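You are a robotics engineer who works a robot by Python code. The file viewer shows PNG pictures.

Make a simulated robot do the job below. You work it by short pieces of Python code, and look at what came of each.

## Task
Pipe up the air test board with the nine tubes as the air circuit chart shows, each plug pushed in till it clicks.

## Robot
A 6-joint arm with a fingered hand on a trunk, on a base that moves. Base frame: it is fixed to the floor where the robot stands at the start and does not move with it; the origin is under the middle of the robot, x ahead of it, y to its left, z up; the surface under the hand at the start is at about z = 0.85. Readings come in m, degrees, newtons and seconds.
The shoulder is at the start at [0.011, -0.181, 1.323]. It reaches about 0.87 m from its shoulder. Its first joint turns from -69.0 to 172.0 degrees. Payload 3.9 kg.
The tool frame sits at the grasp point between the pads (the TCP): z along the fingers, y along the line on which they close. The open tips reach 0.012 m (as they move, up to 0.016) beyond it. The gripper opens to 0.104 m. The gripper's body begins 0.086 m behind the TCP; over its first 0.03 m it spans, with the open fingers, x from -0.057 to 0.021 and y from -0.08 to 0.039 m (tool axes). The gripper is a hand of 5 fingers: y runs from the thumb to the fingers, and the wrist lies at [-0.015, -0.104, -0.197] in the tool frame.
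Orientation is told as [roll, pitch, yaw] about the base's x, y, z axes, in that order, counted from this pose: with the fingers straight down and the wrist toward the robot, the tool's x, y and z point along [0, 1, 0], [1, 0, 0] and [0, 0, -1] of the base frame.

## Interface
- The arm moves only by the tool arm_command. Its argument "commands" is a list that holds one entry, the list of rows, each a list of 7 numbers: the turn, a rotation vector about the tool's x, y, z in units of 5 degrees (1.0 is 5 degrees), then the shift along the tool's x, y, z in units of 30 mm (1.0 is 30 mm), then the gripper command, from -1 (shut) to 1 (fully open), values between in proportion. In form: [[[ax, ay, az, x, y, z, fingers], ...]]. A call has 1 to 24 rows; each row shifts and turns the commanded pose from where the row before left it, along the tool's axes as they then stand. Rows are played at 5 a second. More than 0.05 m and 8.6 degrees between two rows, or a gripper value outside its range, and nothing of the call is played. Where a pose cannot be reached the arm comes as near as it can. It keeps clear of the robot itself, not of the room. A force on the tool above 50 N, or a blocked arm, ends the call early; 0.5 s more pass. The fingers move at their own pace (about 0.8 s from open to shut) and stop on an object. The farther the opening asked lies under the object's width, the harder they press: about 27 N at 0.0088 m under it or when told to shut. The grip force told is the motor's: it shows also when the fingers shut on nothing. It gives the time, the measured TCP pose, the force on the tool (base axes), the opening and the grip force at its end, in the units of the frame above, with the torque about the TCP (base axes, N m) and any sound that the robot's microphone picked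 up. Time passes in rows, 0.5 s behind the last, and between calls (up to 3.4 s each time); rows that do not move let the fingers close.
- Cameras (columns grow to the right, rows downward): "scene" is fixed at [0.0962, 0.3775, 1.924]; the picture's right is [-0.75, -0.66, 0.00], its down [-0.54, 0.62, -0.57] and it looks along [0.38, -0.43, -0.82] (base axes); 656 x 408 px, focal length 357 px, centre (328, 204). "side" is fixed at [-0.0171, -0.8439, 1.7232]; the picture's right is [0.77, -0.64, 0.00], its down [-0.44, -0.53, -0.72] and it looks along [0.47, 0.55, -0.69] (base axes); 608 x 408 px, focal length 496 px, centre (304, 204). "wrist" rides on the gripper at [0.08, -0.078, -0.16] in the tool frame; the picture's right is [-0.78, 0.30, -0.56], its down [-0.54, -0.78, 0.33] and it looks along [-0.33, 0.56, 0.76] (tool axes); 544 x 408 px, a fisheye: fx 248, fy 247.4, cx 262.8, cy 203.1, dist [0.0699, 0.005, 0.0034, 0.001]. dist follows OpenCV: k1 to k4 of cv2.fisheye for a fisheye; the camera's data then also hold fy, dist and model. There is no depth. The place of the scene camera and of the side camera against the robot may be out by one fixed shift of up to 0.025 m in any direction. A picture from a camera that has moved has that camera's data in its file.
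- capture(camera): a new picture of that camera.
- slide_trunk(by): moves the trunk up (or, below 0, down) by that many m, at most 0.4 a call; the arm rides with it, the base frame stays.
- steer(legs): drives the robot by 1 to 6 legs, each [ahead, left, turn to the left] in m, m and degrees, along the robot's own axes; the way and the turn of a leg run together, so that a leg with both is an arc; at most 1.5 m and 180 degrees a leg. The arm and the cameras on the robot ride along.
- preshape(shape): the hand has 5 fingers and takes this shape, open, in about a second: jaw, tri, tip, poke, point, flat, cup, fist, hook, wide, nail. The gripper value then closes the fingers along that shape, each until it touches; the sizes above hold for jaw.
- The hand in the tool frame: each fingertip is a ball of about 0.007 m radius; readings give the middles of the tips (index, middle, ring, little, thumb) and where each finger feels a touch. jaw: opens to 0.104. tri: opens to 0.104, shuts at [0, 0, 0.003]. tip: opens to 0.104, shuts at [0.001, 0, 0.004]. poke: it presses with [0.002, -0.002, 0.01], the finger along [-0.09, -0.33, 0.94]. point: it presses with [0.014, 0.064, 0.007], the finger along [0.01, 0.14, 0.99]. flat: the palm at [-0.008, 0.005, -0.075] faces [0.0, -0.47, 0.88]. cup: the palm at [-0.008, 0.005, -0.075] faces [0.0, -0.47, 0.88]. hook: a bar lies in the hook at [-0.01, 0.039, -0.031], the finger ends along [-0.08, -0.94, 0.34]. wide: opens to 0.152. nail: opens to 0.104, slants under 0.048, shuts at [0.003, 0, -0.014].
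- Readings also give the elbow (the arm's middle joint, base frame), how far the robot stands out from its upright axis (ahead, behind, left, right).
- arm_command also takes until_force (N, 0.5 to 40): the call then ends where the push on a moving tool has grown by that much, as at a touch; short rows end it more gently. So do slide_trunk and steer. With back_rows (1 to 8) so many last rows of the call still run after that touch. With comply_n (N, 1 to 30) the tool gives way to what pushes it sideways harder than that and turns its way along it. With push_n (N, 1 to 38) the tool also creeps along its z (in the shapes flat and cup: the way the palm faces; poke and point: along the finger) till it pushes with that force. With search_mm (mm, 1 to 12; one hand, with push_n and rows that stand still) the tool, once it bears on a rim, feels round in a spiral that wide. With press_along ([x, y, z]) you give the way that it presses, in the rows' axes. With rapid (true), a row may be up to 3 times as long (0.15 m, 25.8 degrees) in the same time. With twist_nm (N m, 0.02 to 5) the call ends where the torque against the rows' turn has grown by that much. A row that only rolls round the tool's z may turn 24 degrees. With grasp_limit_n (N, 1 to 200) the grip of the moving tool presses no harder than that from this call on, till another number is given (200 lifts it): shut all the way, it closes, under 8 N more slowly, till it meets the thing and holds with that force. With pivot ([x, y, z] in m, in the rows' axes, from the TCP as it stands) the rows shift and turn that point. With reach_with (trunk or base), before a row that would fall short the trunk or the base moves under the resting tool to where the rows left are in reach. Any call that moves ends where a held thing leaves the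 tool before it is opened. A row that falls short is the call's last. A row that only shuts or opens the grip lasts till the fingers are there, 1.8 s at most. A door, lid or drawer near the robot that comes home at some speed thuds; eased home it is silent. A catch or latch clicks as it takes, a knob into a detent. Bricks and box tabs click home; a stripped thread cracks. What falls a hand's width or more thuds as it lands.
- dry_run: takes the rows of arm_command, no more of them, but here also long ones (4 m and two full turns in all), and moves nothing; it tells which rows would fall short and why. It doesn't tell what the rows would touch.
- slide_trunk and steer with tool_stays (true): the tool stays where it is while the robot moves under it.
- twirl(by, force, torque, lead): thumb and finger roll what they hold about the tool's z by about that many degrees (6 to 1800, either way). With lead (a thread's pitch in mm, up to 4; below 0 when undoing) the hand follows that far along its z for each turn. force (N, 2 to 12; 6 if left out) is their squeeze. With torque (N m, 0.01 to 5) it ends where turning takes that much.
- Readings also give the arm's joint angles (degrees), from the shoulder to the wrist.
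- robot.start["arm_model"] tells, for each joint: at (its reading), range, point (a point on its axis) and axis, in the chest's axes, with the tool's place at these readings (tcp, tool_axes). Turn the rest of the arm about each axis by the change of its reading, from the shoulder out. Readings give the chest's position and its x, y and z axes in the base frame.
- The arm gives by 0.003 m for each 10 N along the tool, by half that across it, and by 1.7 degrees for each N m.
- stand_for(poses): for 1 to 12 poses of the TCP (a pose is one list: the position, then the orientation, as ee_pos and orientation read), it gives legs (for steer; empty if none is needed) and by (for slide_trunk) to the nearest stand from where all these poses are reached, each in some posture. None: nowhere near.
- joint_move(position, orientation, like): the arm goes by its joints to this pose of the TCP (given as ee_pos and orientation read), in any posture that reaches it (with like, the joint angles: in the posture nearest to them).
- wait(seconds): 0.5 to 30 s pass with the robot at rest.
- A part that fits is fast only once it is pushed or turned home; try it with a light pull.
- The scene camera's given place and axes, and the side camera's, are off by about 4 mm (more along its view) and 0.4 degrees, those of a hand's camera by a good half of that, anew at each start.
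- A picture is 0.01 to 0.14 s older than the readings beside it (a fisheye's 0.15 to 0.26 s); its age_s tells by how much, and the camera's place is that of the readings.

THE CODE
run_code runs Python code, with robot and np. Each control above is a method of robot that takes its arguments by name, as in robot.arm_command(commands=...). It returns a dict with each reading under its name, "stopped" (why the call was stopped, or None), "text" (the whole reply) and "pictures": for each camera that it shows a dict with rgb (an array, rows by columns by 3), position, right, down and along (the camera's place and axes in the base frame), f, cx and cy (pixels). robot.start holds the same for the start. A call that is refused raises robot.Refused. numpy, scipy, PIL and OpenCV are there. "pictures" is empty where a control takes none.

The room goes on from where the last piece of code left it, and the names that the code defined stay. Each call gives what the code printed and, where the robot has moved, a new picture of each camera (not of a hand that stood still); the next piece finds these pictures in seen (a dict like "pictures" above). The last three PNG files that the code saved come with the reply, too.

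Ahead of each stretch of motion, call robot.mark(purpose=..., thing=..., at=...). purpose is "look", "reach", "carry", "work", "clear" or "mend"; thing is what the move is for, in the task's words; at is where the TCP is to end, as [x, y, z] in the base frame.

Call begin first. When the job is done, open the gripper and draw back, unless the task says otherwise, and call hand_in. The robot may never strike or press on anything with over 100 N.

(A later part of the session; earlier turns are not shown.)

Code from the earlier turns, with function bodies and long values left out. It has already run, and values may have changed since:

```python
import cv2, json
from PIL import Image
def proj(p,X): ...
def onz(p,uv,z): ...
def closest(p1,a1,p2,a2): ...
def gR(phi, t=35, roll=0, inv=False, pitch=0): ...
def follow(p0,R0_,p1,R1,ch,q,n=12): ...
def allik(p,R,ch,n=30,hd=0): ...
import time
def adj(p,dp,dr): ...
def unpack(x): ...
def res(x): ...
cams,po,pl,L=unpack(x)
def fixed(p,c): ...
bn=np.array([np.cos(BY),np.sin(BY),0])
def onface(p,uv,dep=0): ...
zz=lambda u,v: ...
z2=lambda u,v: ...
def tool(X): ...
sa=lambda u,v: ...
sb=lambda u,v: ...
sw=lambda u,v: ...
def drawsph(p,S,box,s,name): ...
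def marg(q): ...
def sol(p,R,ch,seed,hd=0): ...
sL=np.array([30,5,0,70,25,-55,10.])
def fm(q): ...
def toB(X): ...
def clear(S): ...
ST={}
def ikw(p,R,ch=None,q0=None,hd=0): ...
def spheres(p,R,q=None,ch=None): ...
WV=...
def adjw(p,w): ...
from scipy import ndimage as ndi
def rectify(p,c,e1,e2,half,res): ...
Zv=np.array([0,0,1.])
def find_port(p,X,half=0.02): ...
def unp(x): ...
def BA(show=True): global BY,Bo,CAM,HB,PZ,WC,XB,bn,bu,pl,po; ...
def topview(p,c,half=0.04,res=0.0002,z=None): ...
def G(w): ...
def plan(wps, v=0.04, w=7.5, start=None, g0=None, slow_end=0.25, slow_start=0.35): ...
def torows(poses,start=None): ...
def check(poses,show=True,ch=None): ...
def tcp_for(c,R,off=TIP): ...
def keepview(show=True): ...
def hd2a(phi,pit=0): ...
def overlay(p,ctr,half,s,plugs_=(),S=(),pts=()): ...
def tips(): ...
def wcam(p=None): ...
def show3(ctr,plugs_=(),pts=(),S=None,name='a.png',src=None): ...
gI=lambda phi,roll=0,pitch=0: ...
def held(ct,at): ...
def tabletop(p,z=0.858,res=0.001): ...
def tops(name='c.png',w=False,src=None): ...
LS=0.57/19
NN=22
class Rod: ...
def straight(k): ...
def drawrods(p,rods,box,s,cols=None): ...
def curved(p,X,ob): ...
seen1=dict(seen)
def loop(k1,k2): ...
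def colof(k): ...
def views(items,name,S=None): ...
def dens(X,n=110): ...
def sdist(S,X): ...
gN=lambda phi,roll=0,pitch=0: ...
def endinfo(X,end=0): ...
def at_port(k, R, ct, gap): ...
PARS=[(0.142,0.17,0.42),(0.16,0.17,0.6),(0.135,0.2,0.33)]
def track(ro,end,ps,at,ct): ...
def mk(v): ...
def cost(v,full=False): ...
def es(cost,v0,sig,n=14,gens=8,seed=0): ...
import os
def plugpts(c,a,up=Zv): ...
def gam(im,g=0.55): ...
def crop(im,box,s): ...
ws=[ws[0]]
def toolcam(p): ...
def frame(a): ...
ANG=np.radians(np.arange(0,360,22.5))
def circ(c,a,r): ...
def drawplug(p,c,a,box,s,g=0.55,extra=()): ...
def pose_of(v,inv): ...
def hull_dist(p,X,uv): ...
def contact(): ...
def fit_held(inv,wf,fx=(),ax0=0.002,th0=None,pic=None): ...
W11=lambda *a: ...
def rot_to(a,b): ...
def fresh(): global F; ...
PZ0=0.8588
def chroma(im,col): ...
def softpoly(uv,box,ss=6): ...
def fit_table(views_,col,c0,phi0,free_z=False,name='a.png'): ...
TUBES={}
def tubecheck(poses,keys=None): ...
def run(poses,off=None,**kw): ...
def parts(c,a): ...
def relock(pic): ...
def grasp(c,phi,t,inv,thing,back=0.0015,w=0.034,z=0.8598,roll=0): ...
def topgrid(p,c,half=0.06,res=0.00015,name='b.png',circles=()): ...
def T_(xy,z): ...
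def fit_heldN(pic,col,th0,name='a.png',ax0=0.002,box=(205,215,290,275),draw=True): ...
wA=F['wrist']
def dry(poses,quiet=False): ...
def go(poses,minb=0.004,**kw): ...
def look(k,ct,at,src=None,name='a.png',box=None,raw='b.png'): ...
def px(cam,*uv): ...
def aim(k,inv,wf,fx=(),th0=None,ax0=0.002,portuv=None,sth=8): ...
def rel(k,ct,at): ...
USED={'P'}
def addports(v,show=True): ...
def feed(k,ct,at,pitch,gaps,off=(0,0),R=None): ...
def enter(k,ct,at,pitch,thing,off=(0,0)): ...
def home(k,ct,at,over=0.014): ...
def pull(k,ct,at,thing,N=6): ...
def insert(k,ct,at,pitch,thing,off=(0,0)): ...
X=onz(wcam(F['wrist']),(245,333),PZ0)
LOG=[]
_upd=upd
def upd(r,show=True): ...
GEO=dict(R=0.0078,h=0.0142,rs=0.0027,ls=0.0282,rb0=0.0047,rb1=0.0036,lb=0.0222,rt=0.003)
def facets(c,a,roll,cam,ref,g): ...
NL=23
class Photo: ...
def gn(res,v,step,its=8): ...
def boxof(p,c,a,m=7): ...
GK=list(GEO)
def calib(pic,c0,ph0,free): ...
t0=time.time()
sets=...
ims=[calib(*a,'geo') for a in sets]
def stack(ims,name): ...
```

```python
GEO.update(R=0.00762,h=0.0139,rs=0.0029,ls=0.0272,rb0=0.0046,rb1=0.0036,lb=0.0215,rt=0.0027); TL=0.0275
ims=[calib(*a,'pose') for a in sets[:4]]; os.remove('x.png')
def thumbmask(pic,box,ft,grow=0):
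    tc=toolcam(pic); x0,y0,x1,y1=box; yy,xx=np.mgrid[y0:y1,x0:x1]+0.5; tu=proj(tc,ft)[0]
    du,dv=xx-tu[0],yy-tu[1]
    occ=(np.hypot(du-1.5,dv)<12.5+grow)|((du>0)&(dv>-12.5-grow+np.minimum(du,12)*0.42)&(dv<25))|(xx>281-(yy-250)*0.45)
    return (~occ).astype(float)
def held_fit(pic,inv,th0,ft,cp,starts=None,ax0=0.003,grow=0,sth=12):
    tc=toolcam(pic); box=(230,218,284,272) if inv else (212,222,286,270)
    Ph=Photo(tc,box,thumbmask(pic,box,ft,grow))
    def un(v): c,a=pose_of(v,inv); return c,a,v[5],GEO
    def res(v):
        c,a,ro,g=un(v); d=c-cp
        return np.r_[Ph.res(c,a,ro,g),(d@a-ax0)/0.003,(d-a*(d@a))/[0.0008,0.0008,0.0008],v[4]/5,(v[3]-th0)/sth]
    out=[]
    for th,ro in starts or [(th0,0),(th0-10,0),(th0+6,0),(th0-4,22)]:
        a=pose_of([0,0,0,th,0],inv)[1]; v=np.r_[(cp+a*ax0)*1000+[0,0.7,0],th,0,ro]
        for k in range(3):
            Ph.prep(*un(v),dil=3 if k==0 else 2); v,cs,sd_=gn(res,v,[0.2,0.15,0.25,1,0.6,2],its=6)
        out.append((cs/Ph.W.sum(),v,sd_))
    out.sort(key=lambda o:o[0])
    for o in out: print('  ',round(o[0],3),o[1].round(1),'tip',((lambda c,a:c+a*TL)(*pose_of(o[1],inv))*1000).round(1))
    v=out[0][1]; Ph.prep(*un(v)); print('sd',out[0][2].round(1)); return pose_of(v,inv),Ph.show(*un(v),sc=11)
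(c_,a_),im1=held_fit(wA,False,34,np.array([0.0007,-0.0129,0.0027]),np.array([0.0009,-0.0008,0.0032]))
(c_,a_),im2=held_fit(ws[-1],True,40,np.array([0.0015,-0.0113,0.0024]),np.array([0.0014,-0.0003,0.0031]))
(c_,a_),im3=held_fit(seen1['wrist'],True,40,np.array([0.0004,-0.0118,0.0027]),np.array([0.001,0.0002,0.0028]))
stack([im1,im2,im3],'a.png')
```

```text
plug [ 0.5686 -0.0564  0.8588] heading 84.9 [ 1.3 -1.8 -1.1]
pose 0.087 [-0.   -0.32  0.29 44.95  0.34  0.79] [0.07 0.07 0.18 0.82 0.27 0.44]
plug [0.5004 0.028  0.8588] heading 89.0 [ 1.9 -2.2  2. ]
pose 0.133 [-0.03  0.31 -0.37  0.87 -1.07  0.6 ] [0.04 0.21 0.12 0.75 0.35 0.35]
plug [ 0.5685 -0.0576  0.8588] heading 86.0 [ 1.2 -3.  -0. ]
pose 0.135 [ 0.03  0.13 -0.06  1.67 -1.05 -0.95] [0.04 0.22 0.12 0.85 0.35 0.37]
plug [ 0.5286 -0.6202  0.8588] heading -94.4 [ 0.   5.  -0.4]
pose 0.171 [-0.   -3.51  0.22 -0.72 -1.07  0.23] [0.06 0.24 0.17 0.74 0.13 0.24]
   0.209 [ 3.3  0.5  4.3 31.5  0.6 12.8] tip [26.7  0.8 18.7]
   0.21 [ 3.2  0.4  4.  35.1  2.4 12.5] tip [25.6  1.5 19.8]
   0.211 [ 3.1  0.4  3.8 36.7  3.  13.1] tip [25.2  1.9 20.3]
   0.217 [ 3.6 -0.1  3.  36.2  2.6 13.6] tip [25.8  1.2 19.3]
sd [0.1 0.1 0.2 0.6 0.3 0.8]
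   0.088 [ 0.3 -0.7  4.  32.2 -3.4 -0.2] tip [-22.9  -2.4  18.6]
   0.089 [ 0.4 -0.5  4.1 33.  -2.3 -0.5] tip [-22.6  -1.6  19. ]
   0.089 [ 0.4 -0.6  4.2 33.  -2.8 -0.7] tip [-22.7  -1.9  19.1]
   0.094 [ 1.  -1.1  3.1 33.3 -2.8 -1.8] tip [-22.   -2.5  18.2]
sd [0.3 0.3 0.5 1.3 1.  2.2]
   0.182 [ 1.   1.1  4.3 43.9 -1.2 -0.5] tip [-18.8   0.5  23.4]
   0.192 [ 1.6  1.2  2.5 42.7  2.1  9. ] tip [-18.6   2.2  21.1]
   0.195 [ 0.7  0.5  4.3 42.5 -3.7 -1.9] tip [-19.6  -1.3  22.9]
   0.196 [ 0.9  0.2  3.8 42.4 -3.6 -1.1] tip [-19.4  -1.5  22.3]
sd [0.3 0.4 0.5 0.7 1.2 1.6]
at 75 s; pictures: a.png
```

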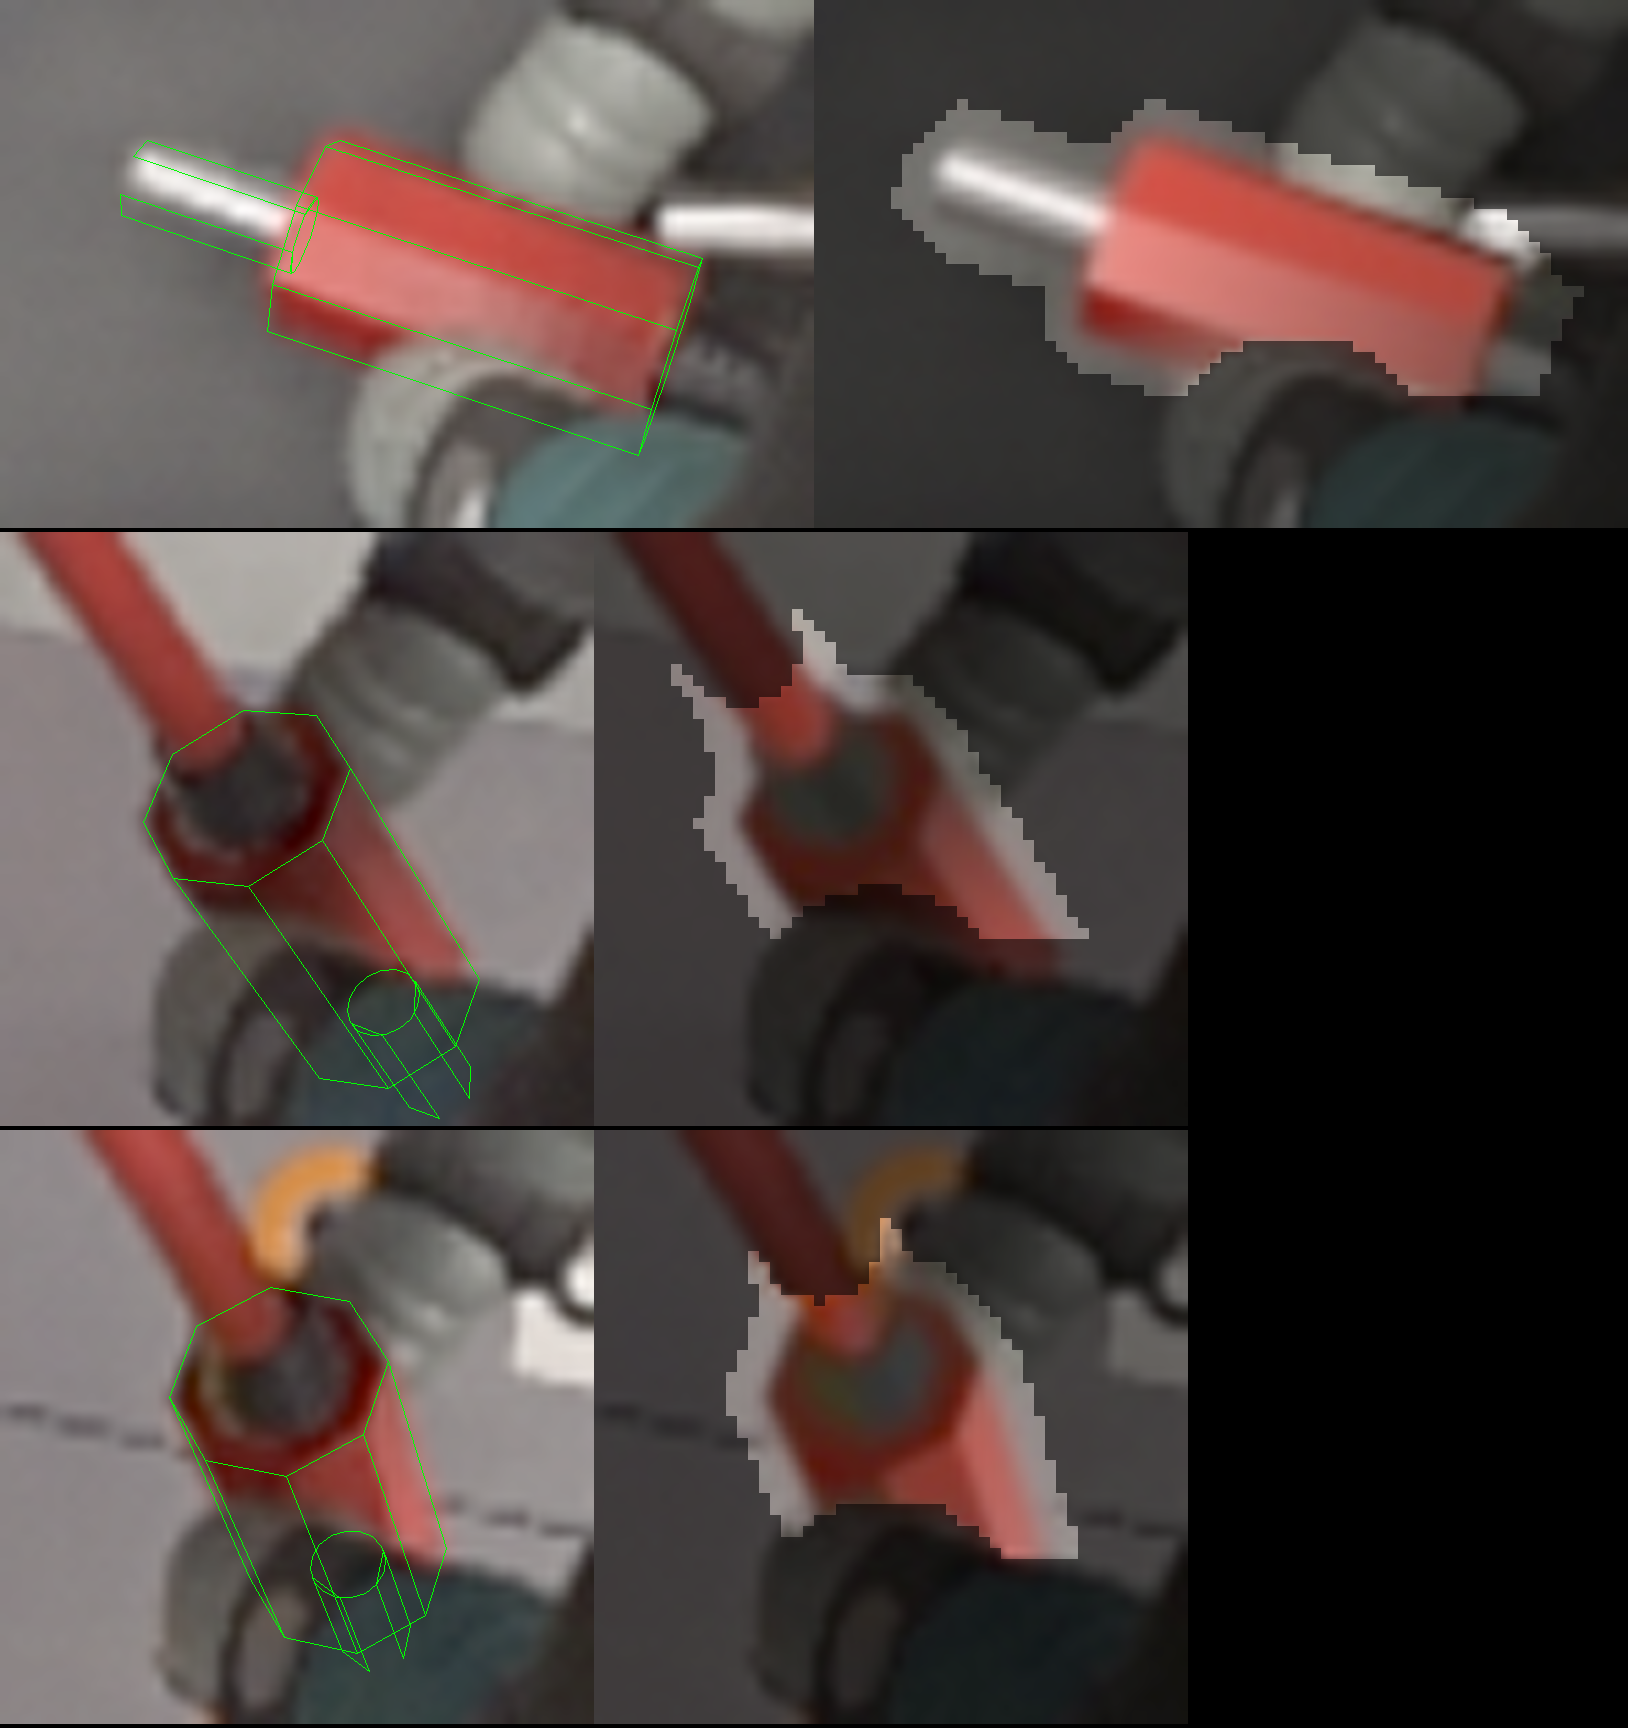

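```python
fresh()
def resample(Xs):
    from scipy.interpolate import CubicSpline
    Xs=np.array(Xs); t=np.r_[0,np.cumsum(np.linalg.norm(np.diff(Xs,axis=0),axis=1))]; D=CubicSpline(t,Xs)(np.linspace(0,t[-1],300))
    S=np.r_[0,np.cumsum(np.linalg.norm(np.diff(D,axis=0),axis=1))]; print('len',S[-1]); return np.array([np.interp(np.linspace(0,S[-1],NN),S,D[:,j]) for j in range(3)]).T
a0=hd2a(52); c0=np.array([0.700,-0.028,PZ0])
Xs=[c0+a0*LS,c0,[0.655,-0.086,0.856],[0.59,-0.137,0.86],[0.52,-0.19,0.862],[0.485,-0.25,0.88],[0.54,-0.29,0.925],[0.61,-0.288,0.948],po['P']-bn*0.015,po['P']+bn*0.015]
def mkrod(par):
    ro=Rod(resample(Xs),*par); ro.hold(1,po['P']-bn*0.015,bn); ro.fix[1]=c0; ro.fix[0]=c0+a0*LS
    for i in range(25): ro.step()
    del ro.fix[0],ro.fix[1]
    for i in range(30): ro.step()
    return ro
reds=[mkrod(pp) for pp in PARS]; print([endinfo(a.X) for a in reds]); print(reds[0].X[2:5])
Image.fromarray(np.hstack([drawrods(fixed(F['scene'],'scene'),[a.X for a in reds],(270,140,390,240),7),drawrods(fixed(F['side'],'side'),[a.X for a in reds],(270,150,390,250),7)])).save('a.png')
def dragsim(ro,i,way):
    ro=ro.copy(); c=(ro.X[i]+ro.X[i+1])/2; d=ro.X[i]-ro.X[i+1]; ph=np.degrees(np.arctan2(d[1],d[0])); cur=np.r_[c,ph]
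    for w in way:
        w=np.array(w,float); n=int(np.ceil(max(np.linalg.norm(w[:3]-cur[:3])/0.004,abs(w[3]-cur[3])/3)))
        for k in range(1,n+1):
            q=cur+(w-cur)*k/n; ro.fix[i]=q[:3]+hd2a(q[3])*LS/2; ro.fix[i+1]=q[:3]-hd2a(q[3])*LS/2; ro.step()
        cur=w
    e0=endinfo(ro.X); del ro.fix[i],ro.fix[i+1]
    for k in range(60): ro.step()
    return e0,ro
for nm,way in {'A':[[0.61,-0.125,0.87,55],[0.59,-0.06,0.86,85]],'B':[[0.59,-0.14,0.86,58]],'B2':[[0.605,-0.14,0.86,65]],'C':[[0.61,-0.15,0.865,58],[0.615,-0.235,0.86,65]],'C2':[[0.61,-0.15,0.865,58],[0.61,-0.2,0.86,65]]}.items():
    print(nm,[(lambda o:(o[0][[0,1,3]].round(3).tolist(),endinfo(o[1].X)[[0,1,3]].round(3).tolist()))(dragsim(a,3,way)) for a in reds])
```

```text
len 0.5988561450391685
len 0.5988561450391685
len 0.5988561450391685
[array([ 0.7023, -0.0235,  0.8581, 18.44  ]), array([ 0.7034, -0.0244,  0.8581, 24.0716]), array([ 0.7016, -0.0231,  0.8581, 15.2987])]
[[ 0.6739 -0.033   0.8563]
 [ 0.6456 -0.043   0.855 ]
 [ 0.6177 -0.0539  0.8544]]
A [([0.599, 0.014, 81.747], [0.608, 0.033, 37.856]), ([0.599, 0.014, 82.005], [0.611, 0.032, 40.411]), ([0.6, 0.014, 81.389], [0.606, 0.034, 35.765])]
B [([0.631, -0.077, 56.219], [0.632, -0.064, 16.135]), ([0.631, -0.077, 56.29], [0.635, -0.068, 21.458]), ([0.631, -0.077, 56.079], [0.631, -0.061, 13.537])]
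B2 [([0.638, -0.073, 62.815], [0.644, -0.058, 15.666]), ([0.638, -0.073, 62.907], [0.647, -0.061, 21.198]), ([0.638, -0.073, 62.642], [0.643, -0.056, 12.675])]
C [([0.646, -0.167, 66.238], [0.658, -0.168, 52.101]), ([0.646, -0.167, 66.109], [0.659, -0.169, 50.827]), ([0.646, -0.167, 66.384], [0.657, -0.168, 54.08])]
C2 [([0.641, -0.132, 65.64], [0.653, -0.125, 17.024]), ([0.641, -0.132, 65.553], [0.654, -0.129, 44.7]), ([0.641, -0.132, 65.728], [0.648, -0.112, 2.769])]
at 78 s; pictures: a.png
```

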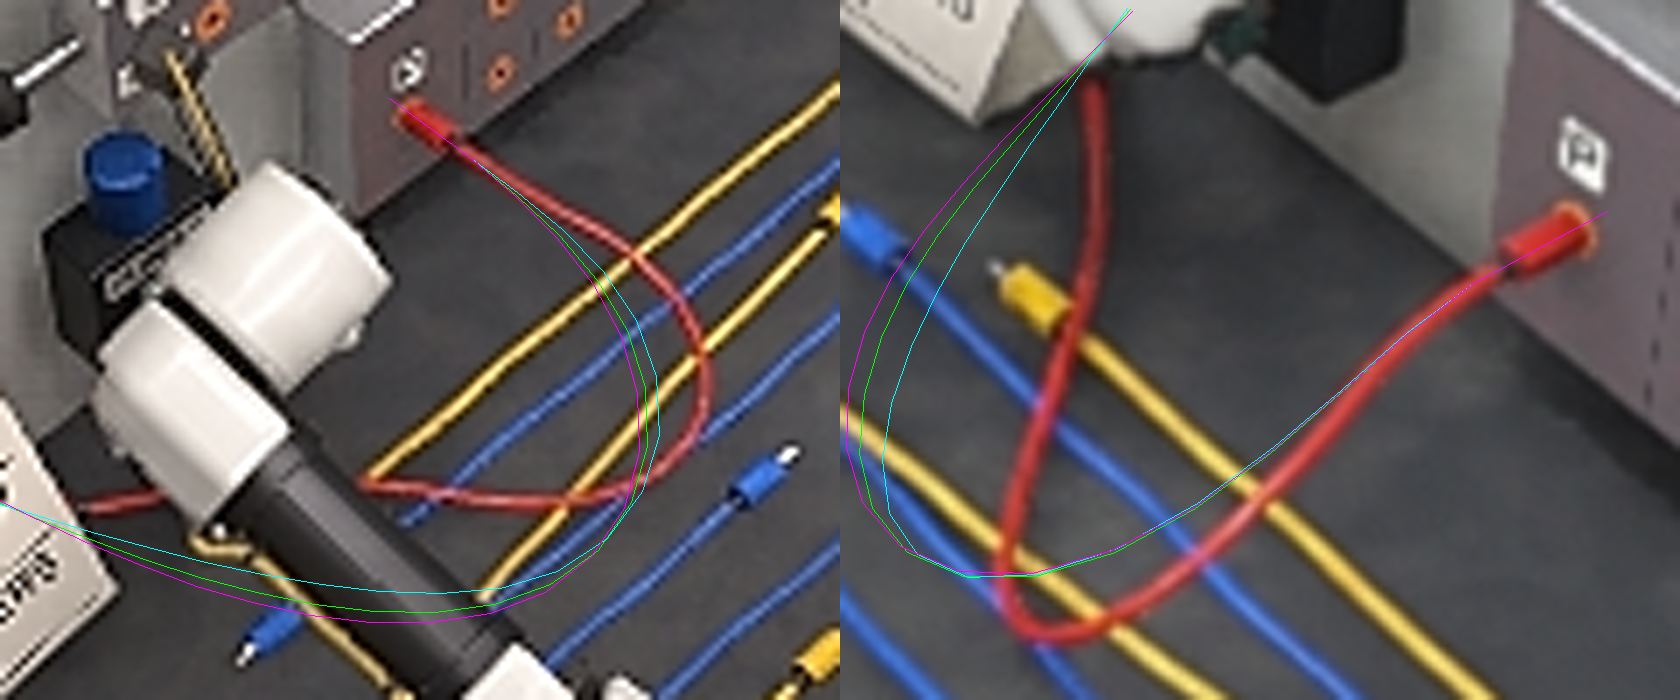

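```python
relock(F['wrist'])
TUBES['R']=reds[0]
def plugS(k): return np.array([np.r_[po[k]-bn*d,0.008] for d in (0.004,0.014,0.024,0.032)])
def plugclear(S):
    Q=np.vstack([plugS(k) for k in USED]); return (np.linalg.norm(S[:,None,:3]-Q[None,:,:3],axis=2)-S[:,3:4]-0.008).min()
for back in (0.05,0.06):
  for t in (15,22,28):
    c=c0-a0*back; R=gR(53,t); p=tcp_for([c[0],c[1],0.859],R); q=sol(p,R,None,sL); S=spheres(p,R,q)
    c2=np.array([0.644,-0.165,0.859])-hd2a(64)*back; R2=gR(64,t); p2=tcp_for(c2,R2); S2=spheres(p2,R2,sol(p2,R2,None,sL))
    print(back,t,c[:2],fm(q),np.round(clear(S),3),'| end',c2[:2],np.round(clear(S2),3),'P plug %.3f'%plugclear(S2),'leg %.3f'%sdist(S2,reds[0].X[[12]*13+list(range(13,22))]))
```

```text
0.05 15 [ 0.6692 -0.0674] [40, -8, 66, -21, -67, 47] [0.    0.015] | end [ 0.6221 -0.2099] [0.037 0.015] P plug 0.027 leg 0.001
0.05 22 [ 0.6692 -0.0674] [37, -7, 71, -15, -64, 47] [0.005 0.014] | end [ 0.6221 -0.2099] [0.037 0.014] P plug 0.029 leg -0.008
0.05 28 [ 0.6692 -0.0674] [34, -5, 74, -10, -61, 48] [0.009 0.014] | end [ 0.6221 -0.2099] [0.037 0.014] P plug 0.031 leg -0.012
0.06 15 [ 0.6631 -0.0753] [39, -8, 68, -20, -68, 46] [0.006 0.015] | end [ 0.6177 -0.2189] [0.037 0.015] P plug 0.026 leg -0.008
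0.06 22 [ 0.6631 -0.0753] [36, -6, 73, -14, -65, 47] [0.011 0.014] | end [ 0.6177 -0.2189] [0.038 0.014] P plug 0.027 leg -0.017
0.06 28 [ 0.6631 -0.0753] [33, -4, 76, -8, -62, 48] [0.014 0.014] | end [ 0.6177 -0.2189] [0.04  0.014] P plug 0.027 leg -0.017
at 78 s; pictures: none, as the robot has not moved
```

```python
c=c0-a0*0.061; Rg=gR(53,26); pg=tcp_for([c[0],c[1],0.859],Rg); p0=ST['p']; R_=ST['R']; ST['g']=-1
ps=plan([(p0-bn*0.04,R_,G(0.01)),(np.array([0.64,-0.10,0.94]),gR(35,30,5),G(0.026)),(pg+[-0.008,0,0.045],Rg,G(0.026)),(pg+[0,0,0.016],Rg,G(0.026))],v=0.03,w=8.3)
robot.mark(purpose='mend',thing='red tube, plug fallen by the chart',at=pg.tolist())
r=go(ps,minb=-0.001); fresh(); relock(F['wrist'])
topgrid(wcam(F['wrist']),c,circles=tips(),name='a.png'); print(tips())
```

```text
rows 10 ikerr 0.0000 limit margin 15 maxdq 9 board 0.011 table 0.030 min j4 73 min|j6| 66 end [35, -5, 77, -10, -66, 47]
t 80.3 p [0.6618, -0.0767, 0.8782] o [25.7, 0.0, -37.0] F [-0.2, -0.4, 0.3] w 0.0245 0.1 q [35, -6, 77, -11, -66, 47] | joints allow a turn about the tool's z of: [80.0, -110.0]
   off goal mm [0.5 1.  0.3] deg [-0.2  0.2  0. ]
[[ 0.6792 -0.0864  0.875   0.007 ]
 [ 0.6463 -0.0619  0.8744  0.007 ]]
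at 80 s; pictures: scene, wrist, side, a.png
```

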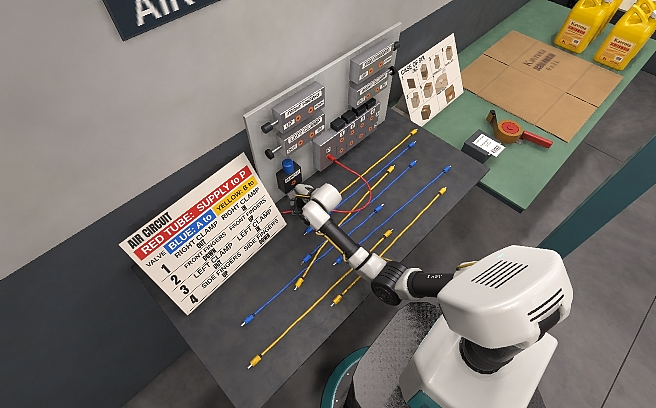

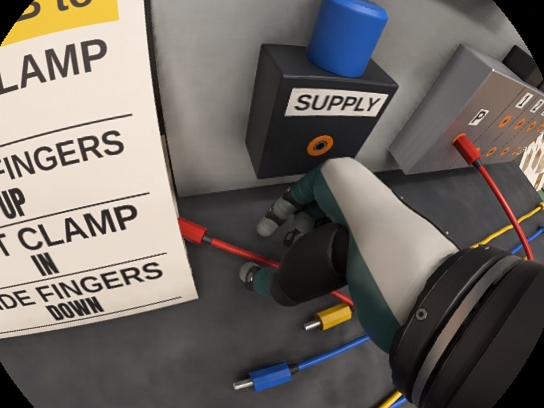

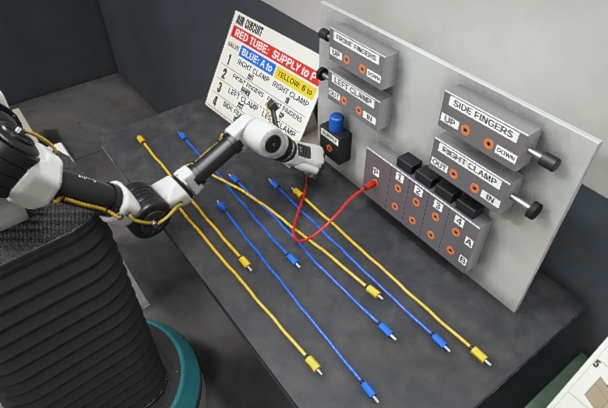

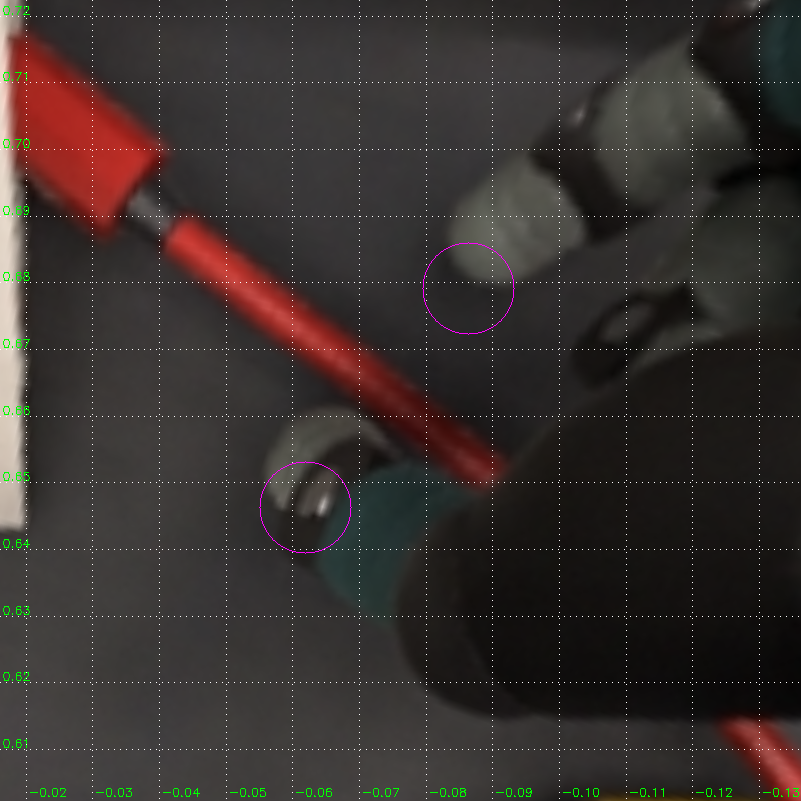

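```python
p0=ST['p']; R_=ST['R']; pz=np.r_[p0[:2],0.8618]
r=run([(p0+(pz-p0)*0.6,R_,G(0.024)),(pz,R_,G(0.02)),(pz,R_,G(0.012)),(pz,R_,-1)],grasp_limit_n=8); print(r['fingertips'][0],r['fingertips'][4])
fresh(); Image.fromarray(crop(F['wrist']['rgb'],(170,200,310,300),8)).save('a.png')
```

```text
t 82.3 p [0.6607, -0.0783, 0.8625] o [25.9, -0.1, -37.2] F [0.3, -0.3, 0.7] w 0.0144 3.2 q [34, -5, 75, -11, -63, 48] | mean force: [0.01, 0.05, 0.06] / touch: [-, -, -, -, [-0.0058, -0.011, 0.0104]] / joints allow a turn about the tool's z of: [80.0, -110.0]
   off goal mm [-1.5 -2.3  0.7] deg [ 0. -0. -0.]
[0.0013, 0.0102, 0.0022] [0.0001, -0.0098, 0.0019]
at 83 s; pictures: scene, wrist, side, a.png
```

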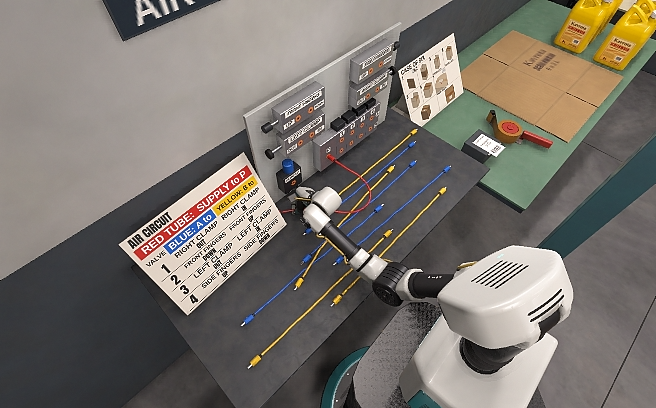

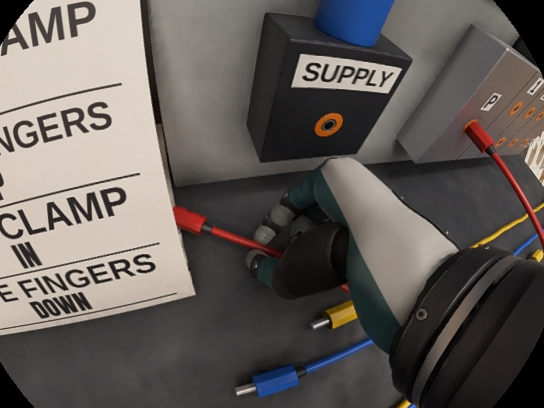

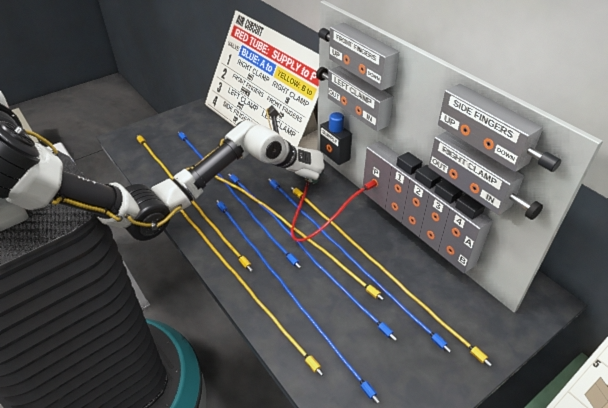

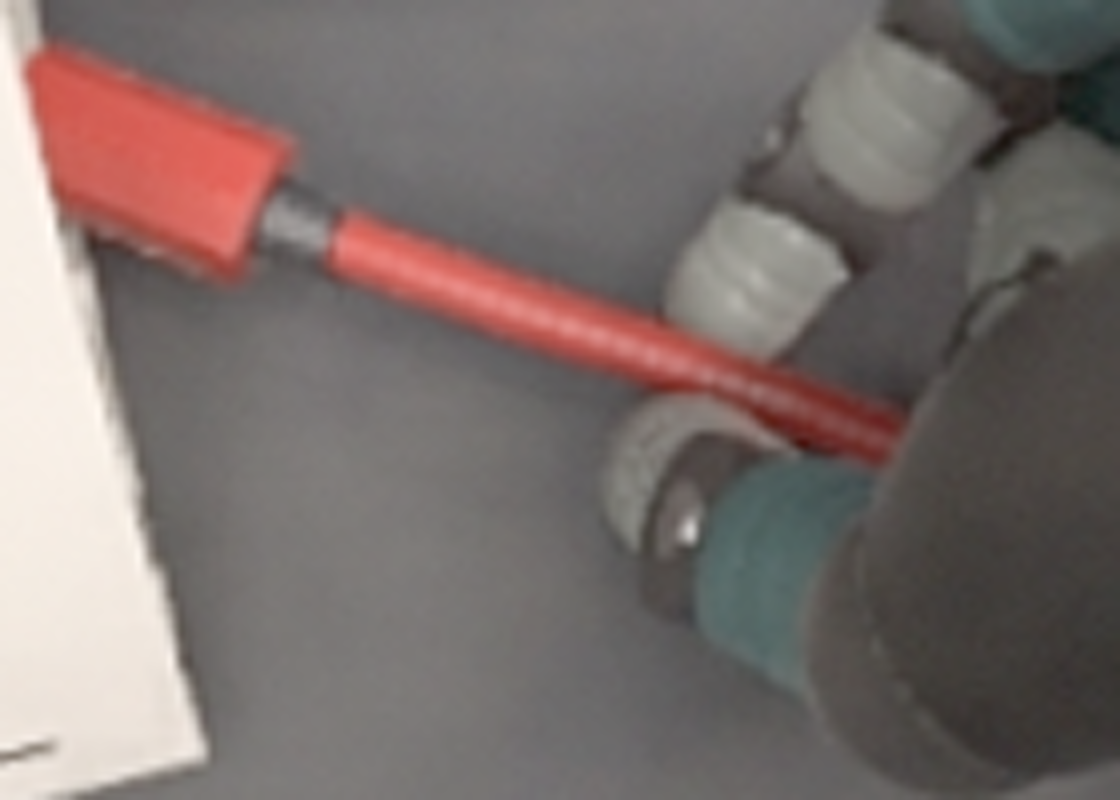

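```python
p0=ST['p']; R_=ST['R']
c2=np.array([0.644,-0.168,0.859])-hd2a(64)*0.064; R2=gR(64,24); p2=np.r_[tcp_for(c2,R2)[:2],0.8635]
ps=[(p0+Zv*0.001,R_,-1)]+plan([(np.array([0.64,-0.115,0.866]),gR(56,25),-1),(np.array([0.625,-0.17,0.866]),gR(61,24),-1),(p2,R2,-1)],v=0.02,start=(p0+Zv*0.001,R_))
robot.mark(purpose='mend',thing='red tube, plug fallen by the chart',at=p2.tolist())
r=go(ps)
```

```text
rows 11 ikerr 0.0000 limit margin 18 maxdq 4 board 0.014 table 0.015 min j4 76 min|j6| 63 end [29, 20, 83, 23, -66, 31]
t 85.7 p [0.6159, -0.2281, 0.8637] o [24.1, 0.4, -25.7] F [0.5, 0.4, 1.0] w 0.0069 6.5 q [29, 19, 83, 22, -67, 31] | joints allow a turn about the tool's z of: [100.0, -80.0]
   off goal mm [ 0.8 -0.9  0.2] deg [0.3 0.3 0.3]
at 86 s; pictures: scene, wrist, side
```

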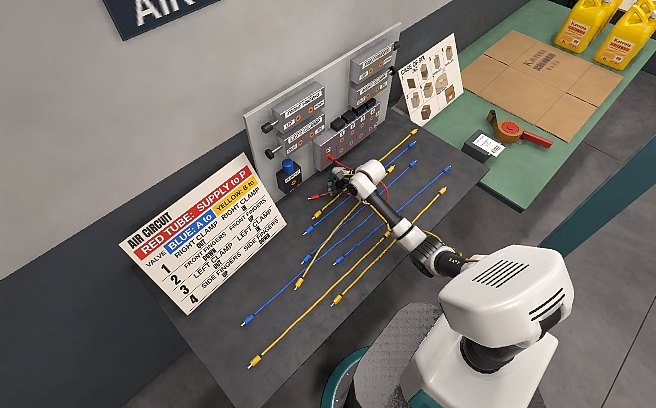

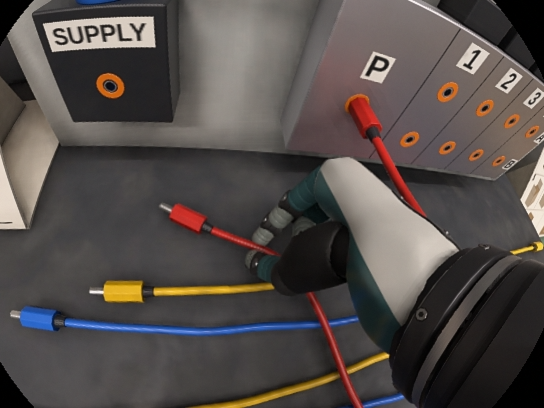

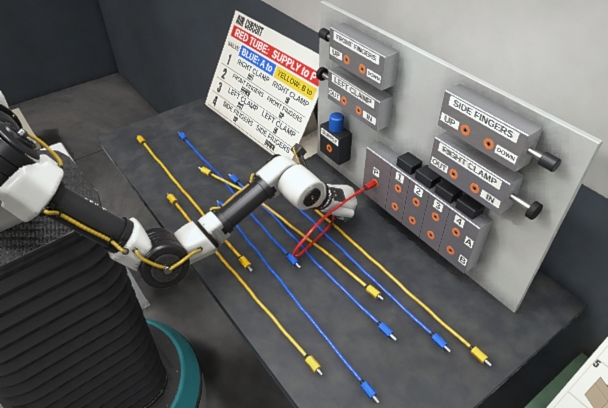

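```python
fresh(); relock(F['wrist'])
v=dict(pic=F['wrist'],p=ST['p'],R=ST['R']); addports(v); WV.append(v)
cR,phR=fit_table([wcam(F['wrist'])],'r',onz(wcam(F['wrist']),(188,217),PZ0),60,name='b.png')
print(onz(wcam(F['wrist']),[(245,240),(310,295),(335,350),(360,405)],0.858))
a0=hd2a(phR)
Xs=[cR+a0*LS,cR,cR-a0*0.06,[0.58,-0.255,0.858],[0.5,-0.265,0.86],[0.44,-0.28,0.89],[0.47,-0.3,0.94],[0.58,-0.295,0.955],po['P']-bn*0.015,po['P']+bn*0.015]
def mkrod(par):
    ro=Rod(resample(Xs),*par); ro.hold(1,po['P']-bn*0.015,bn); ro.fix[3]=cR-a0*0.06; ro.fix[2]=cR-a0*0.03
    for i in range(40): ro.step()
    return ro
reds=[mkrod(pp) for pp in PARS]
Image.fromarray(np.hstack([drawrods(fixed(F['scene'],'scene'),[a.X for a in reds],(290,140,410,240),7),drawrods(fixed(F['side'],'side'),[a.X for a in reds],(270,170,390,270),7)])).save('a.png')
for nm,way in {'now':[],'back':[[0.61,-0.21,0.858,40]],'back2':[[0.625,-0.19,0.858,35]]}.items():
    print(nm,[(lambda o:(o[0][[0,1,3]].round(3).tolist(),endinfo(o[1].X)[[0,1,3]].round(3).tolist()))(dragsim(a,2,way)) for a in reds])
```

```text
S [ 1.2 -1.2]; A1 [-0.7 -1.6]; A2 [-1.1 -1.7]; B1 [-0.4 -1.5]; B2 [-0.7 -1.7]; 
plug [ 0.6479 -0.1707  0.8588] heading 61.4 [-1.4 -0.4  1.4]
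[[ 0.6273 -0.2157  0.858 ]
 [ 0.5775 -0.2613  0.858 ]
 [ 0.5322 -0.2729  0.858 ]
 [ 0.4856 -0.2849  0.858 ]]
len 0.5938644929552603
len 0.5938644929552603
len 0.5938644929552603
now [([0.648, -0.171, 61.372], [0.658, -0.169, 36.444]), ([0.648, -0.171, 61.356], [0.659, -0.173, 39.013]), ([0.648, -0.171, 61.378], [0.658, -0.167, 33.434])]
back [([0.644, -0.181, 40.77], [0.646, -0.18, 35.043]), ([0.644, -0.181, 40.795], [0.646, -0.182, 37.594]), ([0.644, -0.181, 40.849], [0.646, -0.178, 25.947])]
back2 [([0.662, -0.164, 35.621], [0.663, -0.163, 32.7]), ([0.662, -0.164, 35.648], [0.663, -0.164, 35.808]), ([0.662, -0.164, 35.706], [0.66, -0.153, -4.987])]
at 86 s; pictures: b.png, a.png
```

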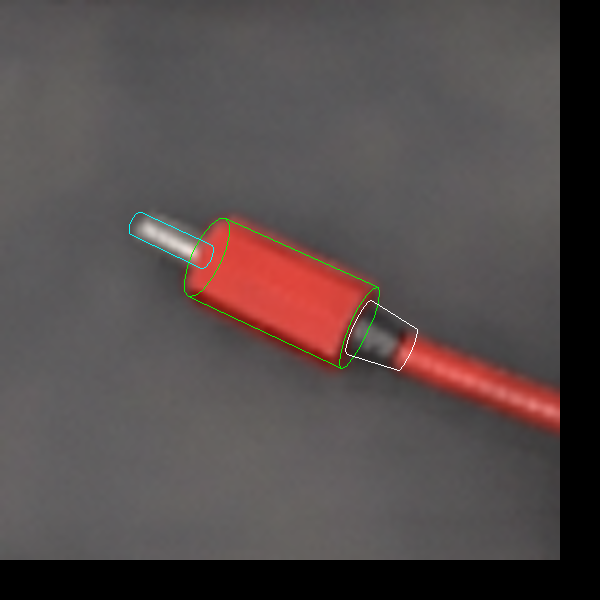

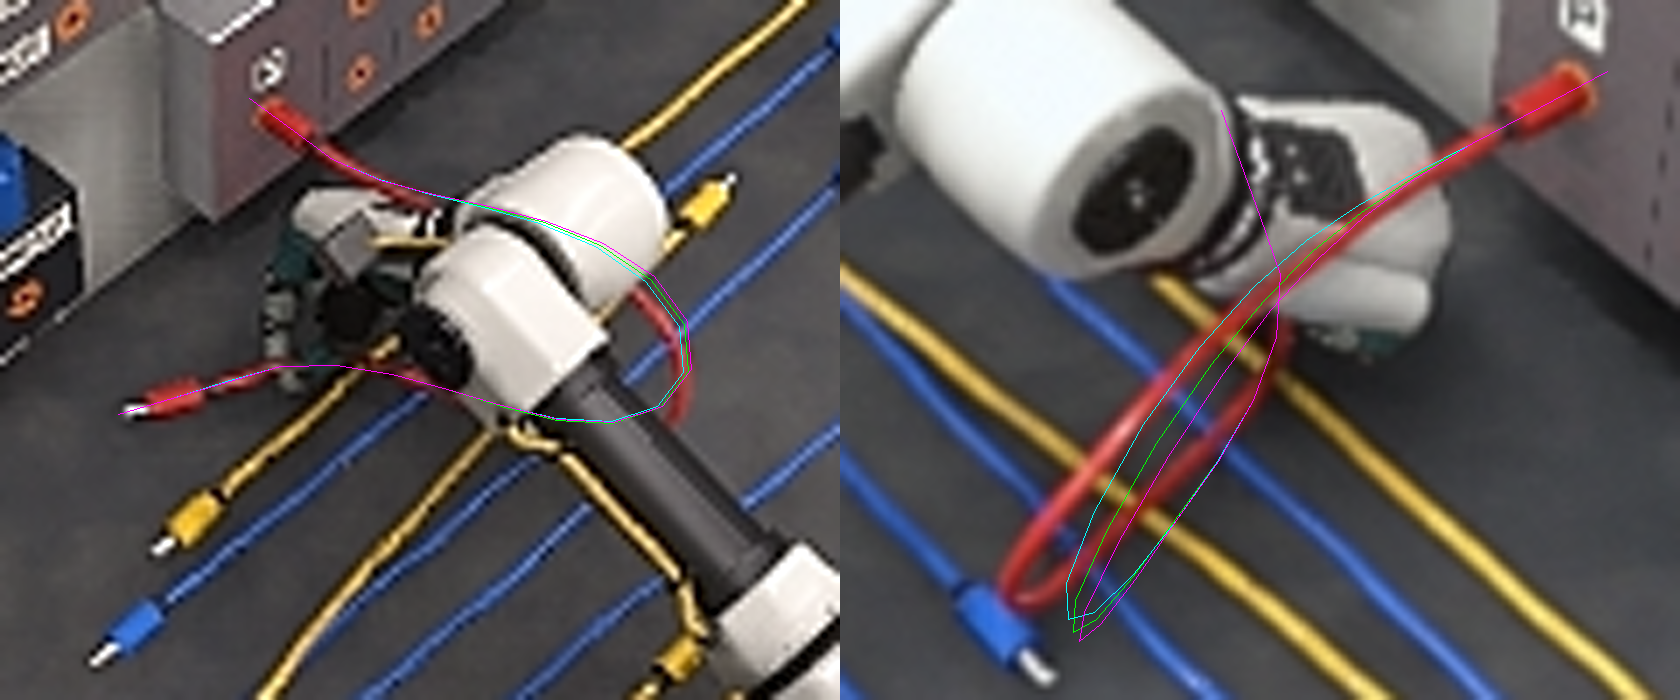

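```python
p0=ST['p']; R1=gR(44,26); p1=np.array([0.612,-0.222,0.8645])
Rg=gR(38,35); pg=tcp_for([0.653,-0.177,0.859],Rg)
ps=plan([(p1,R1,-1)],v=0.015,w=7)+[(p1,R1,G(0.02))]
ps+=plan([(p1+[0,0,0.035],R1,G(0.032)),(pg+[-0.008,-0.008,0.045],Rg,G(0.034)),(pg+[0,0,0.024],Rg,G(0.034))],v=0.03,start=(p1,R1),g0=G(0.02))
robot.mark(purpose='mend',thing='red tube, other plug',at=pg.tolist())
r=go(ps,grasp_limit_n=200); fresh(); relock(F['wrist'])
topgrid(wcam(F['wrist']),pg,circles=tips(),name='a.png')
```

```text
rows 11 ikerr 0.0000 limit margin 29 maxdq 6 board 0.039 table 0.015 min j4 83 min|j6| 62 end [29, 6, 83, -6, -62, 64]
t 89.0 p [0.6486, -0.1791, 0.8851] o [35.3, -0.2, -52.0] F [0.2, 0.8, 0.6] w 0.0318 0.1 q [29, 6, 83, -6, -62, 64] | joints allow a turn about the tool's z of: [100.0, -130.0]
   off goal mm [-2.5 -0.6 -0.5] deg [ 0.  -0.4  0. ]
at 89 s; pictures: scene, wrist, side, a.png
```

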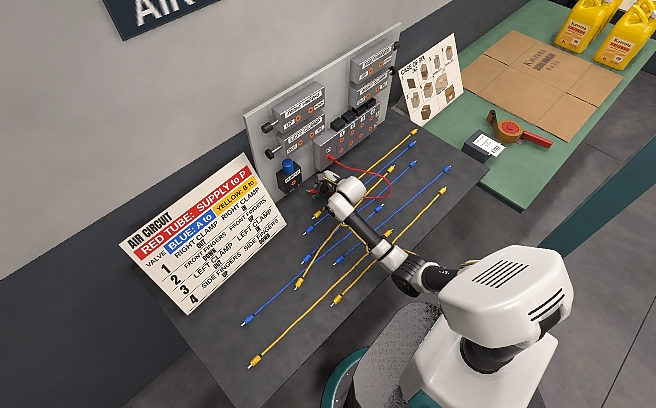

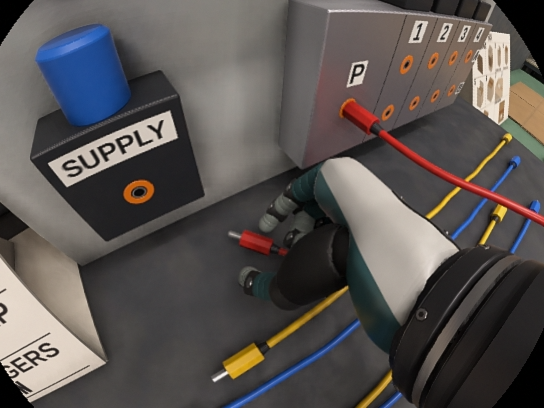

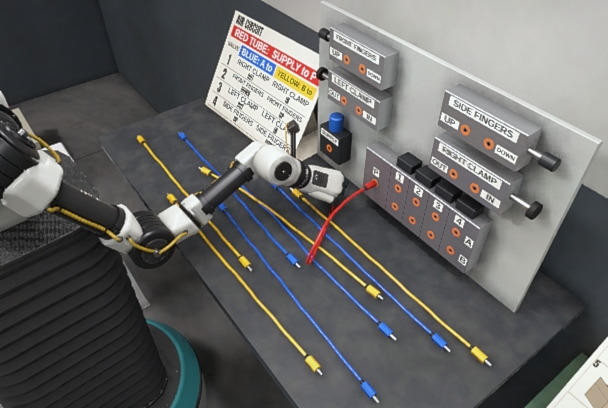

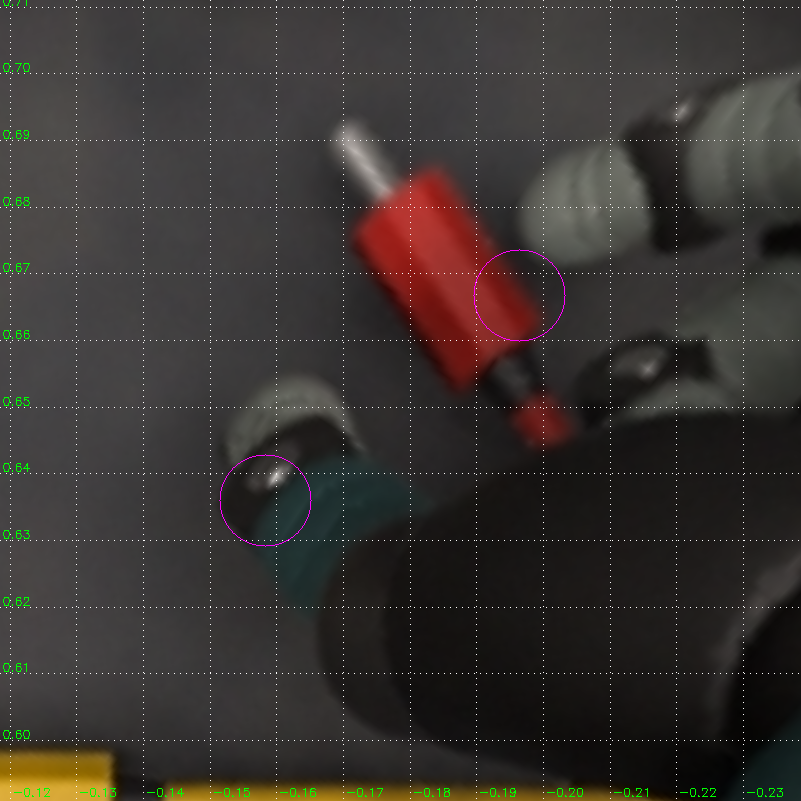

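```python
def table_fit(col,c0,ph0,name='a.png',pitch=False):
    p=wcam(F['wrist']); c0,ph0=fit_table([p],col,c0,ph0,name='x.png'); os.remove('x.png'); box=boxof(p,c0,hd2a(ph0))
    Ph=Photo(p,box,thumbmask(F['wrist'],box,np.array(ST['r']['fingertips'])[4],1),ref=Zv)
    un=lambda v:(c0+np.r_[v[:2],v[5]]*0.001,hd2a(ph0+v[2],v[4]),v[3],GEO); v=np.zeros(6)
    for k in range(2):
        Ph.prep(*un(v)); v,cs,sd_=gn(lambda v:np.r_[Ph.res(*un(v)),v[3]/5,v[4]/(5 if pitch else 0.7),v[5]/(2 if pitch else 0.2)],v,[0.15,0.15,0.6,2,0.7,0.2])
    Image.fromarray(Ph.show(*un(v),sc=8)).save(name); print('refined',un(v)[0],'heading %.1f'%(ph0+v[2]),v.round(1),'cost %.2f'%(cs/Ph.W.sum())); return un(v)[0],ph0+v[2]
def grasp(c,phi,t,inv,thing,back=0.0005,w=0.03,purpose='reach'):
    R=gR(phi,t,0,inv); p=tcp_for(np.r_[(np.array(c)-hd2a(phi)*back)[:2],0.8573],R); d=p-ST['p']
    ps=[(ST['p']+d*[0.6,0.6,0.15],R,G(w+0.002)),(ST['p']+d*[1,1,0.45],R,G(w)),(ST['p']+d*[1,1,0.8],R,G(w)),(p,R,G(w)),(p,R,G(0.021)),(p+Zv*0.0003,R,-1)]
    robot.mark(purpose=purpose,thing=thing,at=p.tolist())
    o=check(ps)
    if o[:,0].max()>0.002 or o[:,3].min()<0.003 or not dry(ps,True): print('NOT RUN'); return
    r=run(ps); print('contact',(ST['p']+ST['R']@contact())); return r
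cR,phR=table_fit('r',[0.669,-0.186],34)
r=grasp(cR,phR,36,False,'red tube, other plug',purpose='mend')
```

```text
plug [ 0.669  -0.1856  0.8588] heading 35.1 [-0.   0.4  1.1]
refined [ 0.6683 -0.1853  0.8588] heading 35.2 [ -0.7   0.3   0.1 -10.7   0.1   0. ] cost 0.08
rows 6 ikerr 0.0000 limit margin 29 maxdq 4 board 0.025 table 0.009 min j4 75 min|j6| 55 end [31, 6, 75, -9, -55, 68]
t 91.4 p [0.666, -0.1887, 0.8619] o [35.7, -0.1, -55.0] F [-0.6, -0.7, 1.6] w 0.0192 16.4 q [31, 6, 75, -9, -56, 68] | touch: [[0.0013, 0.0077, 0.003], -, -, -, [-0.0008, -0.0082, 0.0021]] / joints allow a turn about the tool's z of: [80.0, -110.0]
   off goal mm [ 0.1 -1.7  1.8] deg [-0.3  0.2 -0.2]
contact [ 0.6672 -0.1875  0.86  ]
at 91 s; pictures: scene, wrist, side, a.png
```

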